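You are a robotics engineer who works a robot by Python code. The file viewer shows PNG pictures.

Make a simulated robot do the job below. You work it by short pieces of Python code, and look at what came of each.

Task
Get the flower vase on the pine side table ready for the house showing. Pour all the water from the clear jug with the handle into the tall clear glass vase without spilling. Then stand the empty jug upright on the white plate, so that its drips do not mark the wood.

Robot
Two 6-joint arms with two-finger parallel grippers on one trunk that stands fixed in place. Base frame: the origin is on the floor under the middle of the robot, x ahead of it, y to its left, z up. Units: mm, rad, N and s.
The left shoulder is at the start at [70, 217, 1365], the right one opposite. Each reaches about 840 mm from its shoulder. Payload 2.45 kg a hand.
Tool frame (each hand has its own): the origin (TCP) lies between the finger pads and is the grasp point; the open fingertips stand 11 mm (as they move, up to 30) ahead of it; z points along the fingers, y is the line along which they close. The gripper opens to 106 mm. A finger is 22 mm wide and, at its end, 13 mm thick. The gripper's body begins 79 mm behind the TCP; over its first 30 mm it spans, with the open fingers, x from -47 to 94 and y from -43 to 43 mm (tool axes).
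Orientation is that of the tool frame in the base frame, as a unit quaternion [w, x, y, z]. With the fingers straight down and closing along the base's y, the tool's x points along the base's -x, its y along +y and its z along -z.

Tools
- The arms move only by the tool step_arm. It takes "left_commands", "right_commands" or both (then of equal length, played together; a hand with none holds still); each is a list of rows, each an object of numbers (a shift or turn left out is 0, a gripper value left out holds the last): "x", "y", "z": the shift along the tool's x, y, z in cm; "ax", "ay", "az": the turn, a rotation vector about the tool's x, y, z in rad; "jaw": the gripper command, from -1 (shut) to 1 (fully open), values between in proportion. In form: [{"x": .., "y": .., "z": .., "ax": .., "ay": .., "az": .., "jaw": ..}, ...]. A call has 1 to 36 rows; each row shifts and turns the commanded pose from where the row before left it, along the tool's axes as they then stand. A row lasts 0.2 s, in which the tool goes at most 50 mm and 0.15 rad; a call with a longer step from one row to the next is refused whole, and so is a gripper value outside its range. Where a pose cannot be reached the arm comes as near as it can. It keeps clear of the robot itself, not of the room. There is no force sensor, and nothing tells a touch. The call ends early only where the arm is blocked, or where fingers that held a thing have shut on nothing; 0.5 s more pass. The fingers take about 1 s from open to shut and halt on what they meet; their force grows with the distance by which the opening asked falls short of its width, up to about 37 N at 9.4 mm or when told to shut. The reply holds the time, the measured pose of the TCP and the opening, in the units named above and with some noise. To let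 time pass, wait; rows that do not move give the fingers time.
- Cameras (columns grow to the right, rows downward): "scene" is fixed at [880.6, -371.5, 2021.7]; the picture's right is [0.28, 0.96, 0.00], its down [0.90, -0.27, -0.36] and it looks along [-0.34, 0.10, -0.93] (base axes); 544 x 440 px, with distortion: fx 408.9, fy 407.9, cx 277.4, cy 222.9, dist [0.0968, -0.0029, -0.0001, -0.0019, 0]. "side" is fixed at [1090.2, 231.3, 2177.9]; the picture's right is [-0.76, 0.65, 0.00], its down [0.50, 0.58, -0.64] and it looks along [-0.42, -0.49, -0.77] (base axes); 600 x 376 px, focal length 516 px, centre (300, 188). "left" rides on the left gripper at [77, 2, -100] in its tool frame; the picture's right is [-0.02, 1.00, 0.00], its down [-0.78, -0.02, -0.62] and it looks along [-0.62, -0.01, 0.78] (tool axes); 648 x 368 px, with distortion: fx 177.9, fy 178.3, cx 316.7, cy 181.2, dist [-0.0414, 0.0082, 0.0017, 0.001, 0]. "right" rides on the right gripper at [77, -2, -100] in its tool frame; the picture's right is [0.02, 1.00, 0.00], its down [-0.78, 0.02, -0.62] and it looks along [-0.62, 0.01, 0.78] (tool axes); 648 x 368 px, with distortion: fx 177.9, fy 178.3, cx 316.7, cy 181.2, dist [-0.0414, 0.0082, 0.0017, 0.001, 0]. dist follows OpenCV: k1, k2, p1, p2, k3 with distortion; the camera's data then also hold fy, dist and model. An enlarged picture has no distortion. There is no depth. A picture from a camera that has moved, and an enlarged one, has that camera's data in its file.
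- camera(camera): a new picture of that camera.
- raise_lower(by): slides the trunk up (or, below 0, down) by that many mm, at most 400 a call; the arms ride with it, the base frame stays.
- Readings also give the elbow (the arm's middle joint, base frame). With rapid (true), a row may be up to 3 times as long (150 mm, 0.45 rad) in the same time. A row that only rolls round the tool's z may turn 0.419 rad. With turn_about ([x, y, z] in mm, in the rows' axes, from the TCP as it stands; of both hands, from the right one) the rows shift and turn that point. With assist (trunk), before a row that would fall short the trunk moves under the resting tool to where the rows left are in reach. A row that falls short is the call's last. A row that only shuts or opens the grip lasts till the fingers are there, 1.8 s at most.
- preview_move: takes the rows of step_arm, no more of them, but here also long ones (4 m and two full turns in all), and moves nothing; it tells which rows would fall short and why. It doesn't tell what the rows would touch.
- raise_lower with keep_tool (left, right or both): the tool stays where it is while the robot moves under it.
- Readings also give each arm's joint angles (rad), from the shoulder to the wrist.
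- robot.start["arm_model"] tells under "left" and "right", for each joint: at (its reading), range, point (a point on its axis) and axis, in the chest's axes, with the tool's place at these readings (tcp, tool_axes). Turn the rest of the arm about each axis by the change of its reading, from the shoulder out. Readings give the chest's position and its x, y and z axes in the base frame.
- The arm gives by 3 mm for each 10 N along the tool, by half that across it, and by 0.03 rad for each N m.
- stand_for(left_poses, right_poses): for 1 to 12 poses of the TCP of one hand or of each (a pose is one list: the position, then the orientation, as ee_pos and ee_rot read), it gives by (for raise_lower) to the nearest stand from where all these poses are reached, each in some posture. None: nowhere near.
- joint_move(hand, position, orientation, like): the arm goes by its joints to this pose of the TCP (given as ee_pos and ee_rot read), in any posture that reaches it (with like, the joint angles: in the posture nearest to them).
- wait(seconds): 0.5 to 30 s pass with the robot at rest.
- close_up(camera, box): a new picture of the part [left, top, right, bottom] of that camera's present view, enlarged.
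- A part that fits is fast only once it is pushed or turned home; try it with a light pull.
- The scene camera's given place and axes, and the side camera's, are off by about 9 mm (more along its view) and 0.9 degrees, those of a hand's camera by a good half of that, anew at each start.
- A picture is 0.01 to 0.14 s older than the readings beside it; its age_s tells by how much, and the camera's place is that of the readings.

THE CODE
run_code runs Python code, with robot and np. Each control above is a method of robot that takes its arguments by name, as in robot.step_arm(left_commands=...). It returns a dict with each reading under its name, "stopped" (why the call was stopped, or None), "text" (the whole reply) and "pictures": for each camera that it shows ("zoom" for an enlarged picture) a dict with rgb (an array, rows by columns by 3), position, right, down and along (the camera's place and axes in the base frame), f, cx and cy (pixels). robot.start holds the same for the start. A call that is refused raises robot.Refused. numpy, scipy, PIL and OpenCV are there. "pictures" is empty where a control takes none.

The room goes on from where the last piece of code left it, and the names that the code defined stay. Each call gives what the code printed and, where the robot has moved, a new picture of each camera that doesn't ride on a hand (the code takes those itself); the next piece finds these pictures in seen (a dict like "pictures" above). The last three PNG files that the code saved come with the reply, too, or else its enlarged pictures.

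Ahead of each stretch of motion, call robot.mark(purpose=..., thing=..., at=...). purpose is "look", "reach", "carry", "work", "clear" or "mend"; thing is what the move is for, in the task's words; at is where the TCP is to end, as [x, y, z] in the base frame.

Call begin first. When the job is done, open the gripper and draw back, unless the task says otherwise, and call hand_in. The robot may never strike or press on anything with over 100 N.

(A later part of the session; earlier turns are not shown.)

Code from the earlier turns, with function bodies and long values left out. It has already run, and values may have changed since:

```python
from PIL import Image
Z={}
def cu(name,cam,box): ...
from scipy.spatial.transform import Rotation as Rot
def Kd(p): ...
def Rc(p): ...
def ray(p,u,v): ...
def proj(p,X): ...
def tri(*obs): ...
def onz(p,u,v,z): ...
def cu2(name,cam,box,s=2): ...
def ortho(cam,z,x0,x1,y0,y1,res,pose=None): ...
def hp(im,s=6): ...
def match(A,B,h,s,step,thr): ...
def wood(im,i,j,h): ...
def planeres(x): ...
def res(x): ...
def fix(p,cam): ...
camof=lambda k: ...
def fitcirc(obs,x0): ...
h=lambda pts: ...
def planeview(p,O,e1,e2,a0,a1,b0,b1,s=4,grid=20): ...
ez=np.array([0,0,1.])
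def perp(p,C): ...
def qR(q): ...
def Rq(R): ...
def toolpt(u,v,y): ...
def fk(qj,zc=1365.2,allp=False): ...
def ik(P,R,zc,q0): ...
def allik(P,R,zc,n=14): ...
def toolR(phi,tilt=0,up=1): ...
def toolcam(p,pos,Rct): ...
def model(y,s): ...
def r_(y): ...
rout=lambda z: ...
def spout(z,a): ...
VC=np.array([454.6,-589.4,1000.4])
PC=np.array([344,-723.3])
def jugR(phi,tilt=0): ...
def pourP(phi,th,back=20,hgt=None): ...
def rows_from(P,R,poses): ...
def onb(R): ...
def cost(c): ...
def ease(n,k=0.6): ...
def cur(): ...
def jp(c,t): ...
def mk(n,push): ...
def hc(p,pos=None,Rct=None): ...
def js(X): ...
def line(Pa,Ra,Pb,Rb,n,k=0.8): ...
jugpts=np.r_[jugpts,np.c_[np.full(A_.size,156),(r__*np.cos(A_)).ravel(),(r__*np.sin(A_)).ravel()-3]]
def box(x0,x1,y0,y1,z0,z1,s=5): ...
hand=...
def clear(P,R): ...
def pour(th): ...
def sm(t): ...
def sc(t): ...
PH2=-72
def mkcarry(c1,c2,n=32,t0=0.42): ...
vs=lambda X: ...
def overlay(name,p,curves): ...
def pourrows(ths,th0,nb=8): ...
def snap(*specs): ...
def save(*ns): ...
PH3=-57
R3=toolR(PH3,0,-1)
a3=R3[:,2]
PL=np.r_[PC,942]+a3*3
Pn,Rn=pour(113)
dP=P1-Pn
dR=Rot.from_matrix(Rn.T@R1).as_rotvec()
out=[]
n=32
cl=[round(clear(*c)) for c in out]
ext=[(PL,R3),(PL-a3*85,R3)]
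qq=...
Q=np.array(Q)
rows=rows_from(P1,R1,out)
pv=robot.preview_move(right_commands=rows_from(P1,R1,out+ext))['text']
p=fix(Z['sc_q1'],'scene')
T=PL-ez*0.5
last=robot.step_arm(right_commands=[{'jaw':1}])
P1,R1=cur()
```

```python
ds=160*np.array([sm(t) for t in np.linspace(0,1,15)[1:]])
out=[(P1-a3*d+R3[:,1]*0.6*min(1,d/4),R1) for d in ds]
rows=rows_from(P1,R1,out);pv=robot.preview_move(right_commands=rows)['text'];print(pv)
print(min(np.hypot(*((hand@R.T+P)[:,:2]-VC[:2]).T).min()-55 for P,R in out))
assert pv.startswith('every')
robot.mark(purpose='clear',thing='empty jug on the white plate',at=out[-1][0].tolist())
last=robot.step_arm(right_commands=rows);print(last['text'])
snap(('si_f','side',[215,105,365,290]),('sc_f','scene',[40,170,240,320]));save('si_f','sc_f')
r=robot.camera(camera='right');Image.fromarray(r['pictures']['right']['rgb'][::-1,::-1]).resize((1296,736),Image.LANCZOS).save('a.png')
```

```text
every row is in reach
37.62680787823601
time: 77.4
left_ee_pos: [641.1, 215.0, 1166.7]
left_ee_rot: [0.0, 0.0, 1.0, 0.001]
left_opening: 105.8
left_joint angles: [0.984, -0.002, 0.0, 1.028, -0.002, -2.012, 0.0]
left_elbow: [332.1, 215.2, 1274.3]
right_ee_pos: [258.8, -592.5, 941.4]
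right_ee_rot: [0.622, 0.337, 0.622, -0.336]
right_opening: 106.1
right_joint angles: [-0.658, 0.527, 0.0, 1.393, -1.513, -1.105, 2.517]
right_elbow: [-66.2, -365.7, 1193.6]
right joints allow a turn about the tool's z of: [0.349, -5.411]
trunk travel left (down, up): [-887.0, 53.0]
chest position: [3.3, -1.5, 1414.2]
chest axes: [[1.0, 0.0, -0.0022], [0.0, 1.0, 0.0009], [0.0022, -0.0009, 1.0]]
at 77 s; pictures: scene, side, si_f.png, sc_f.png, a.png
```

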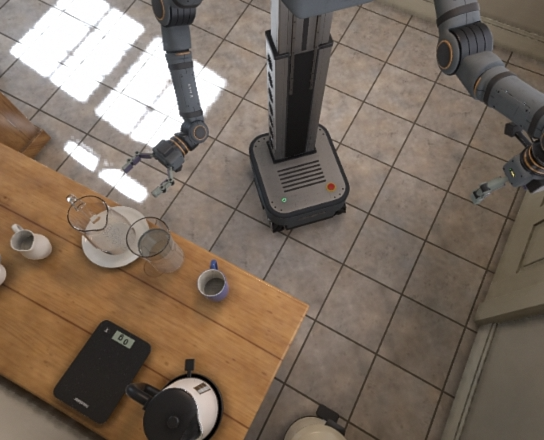

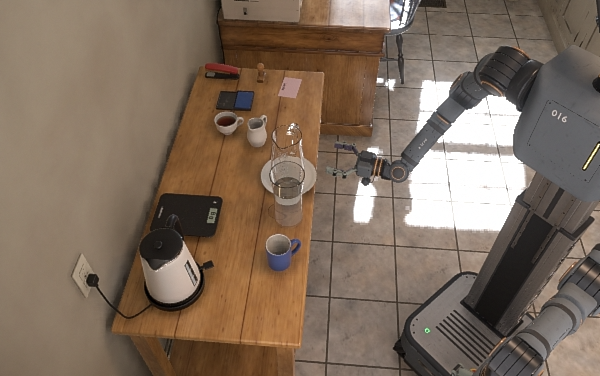

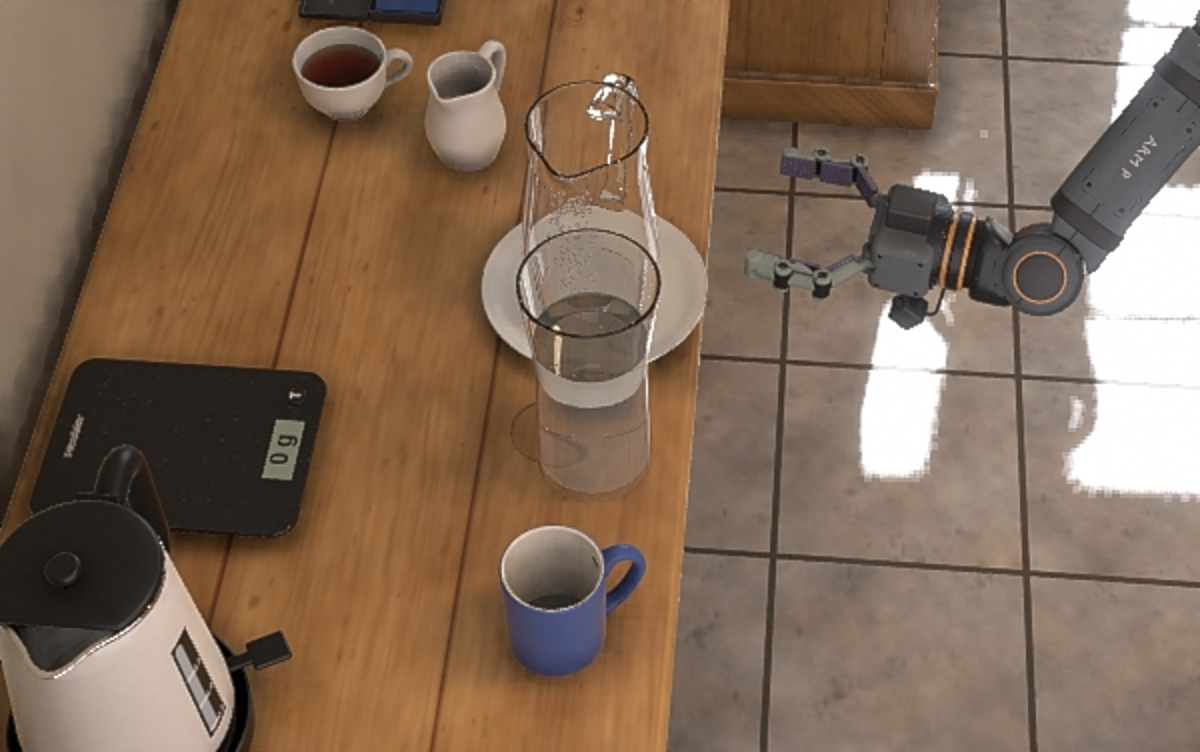

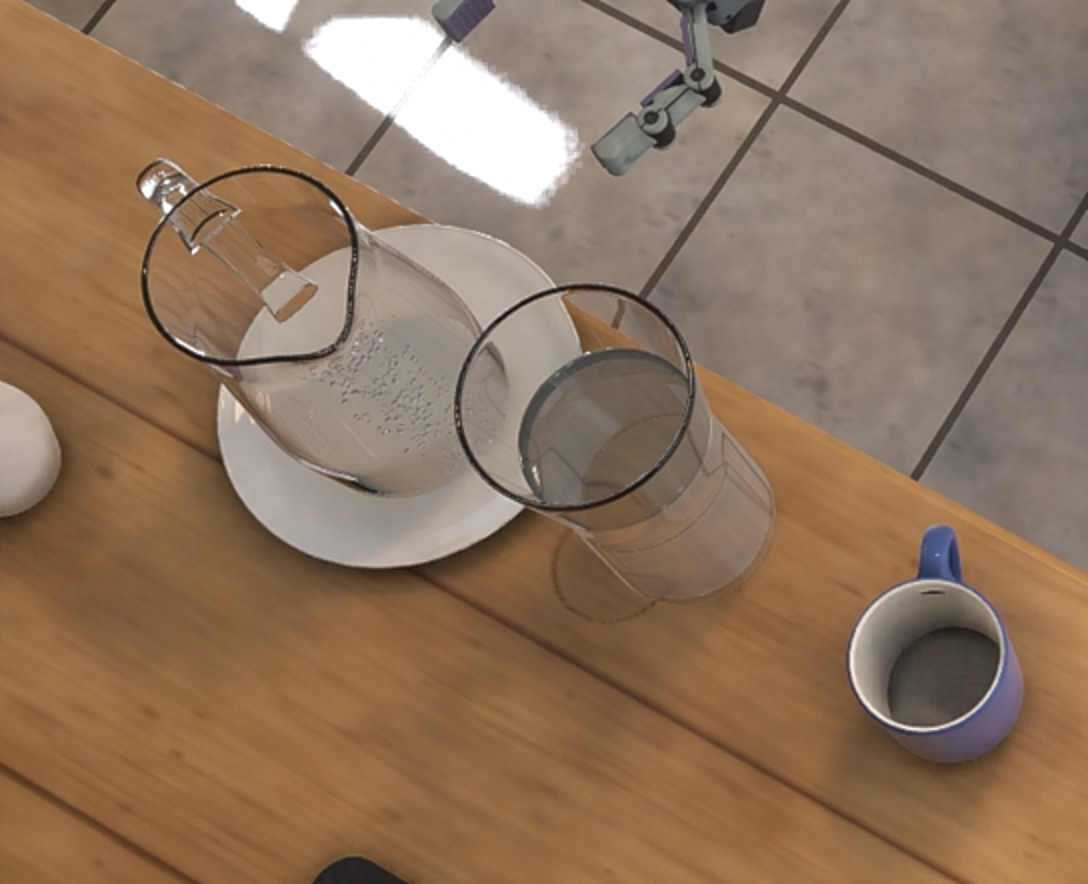

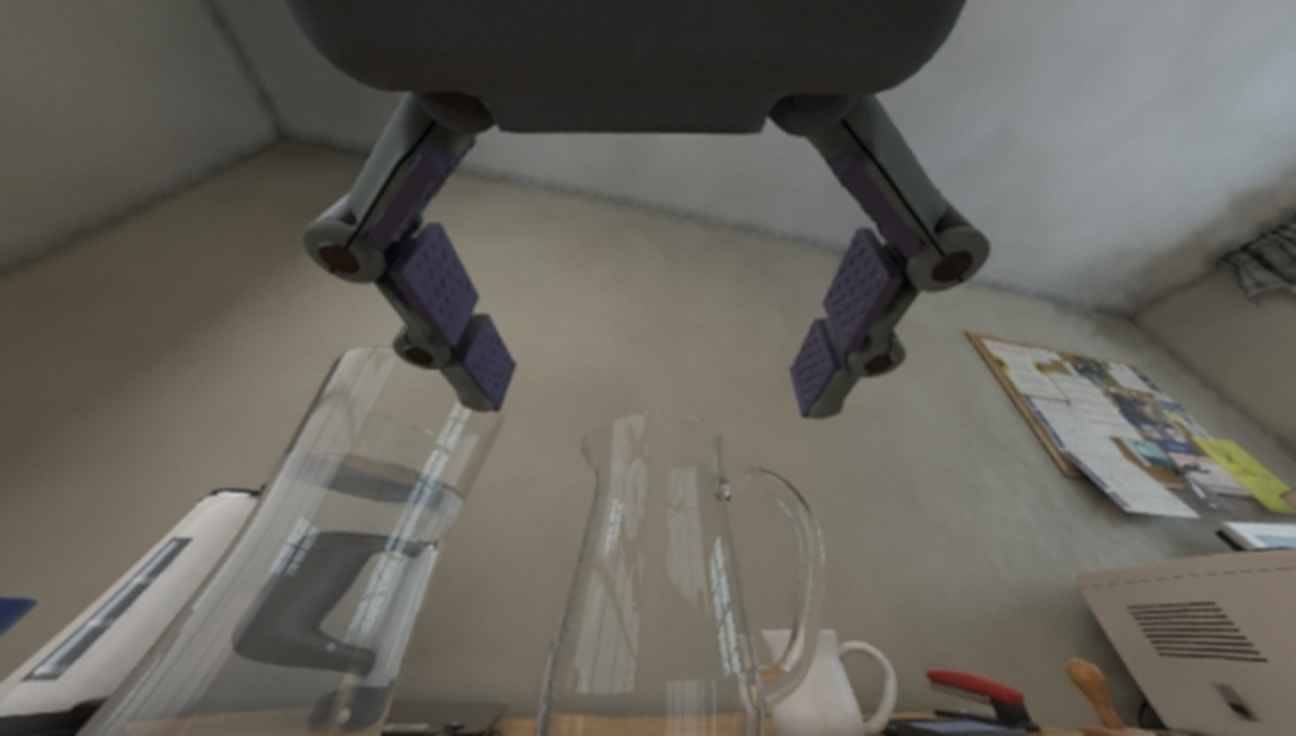

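Request:
hand_in()

```text
Handed in.
```

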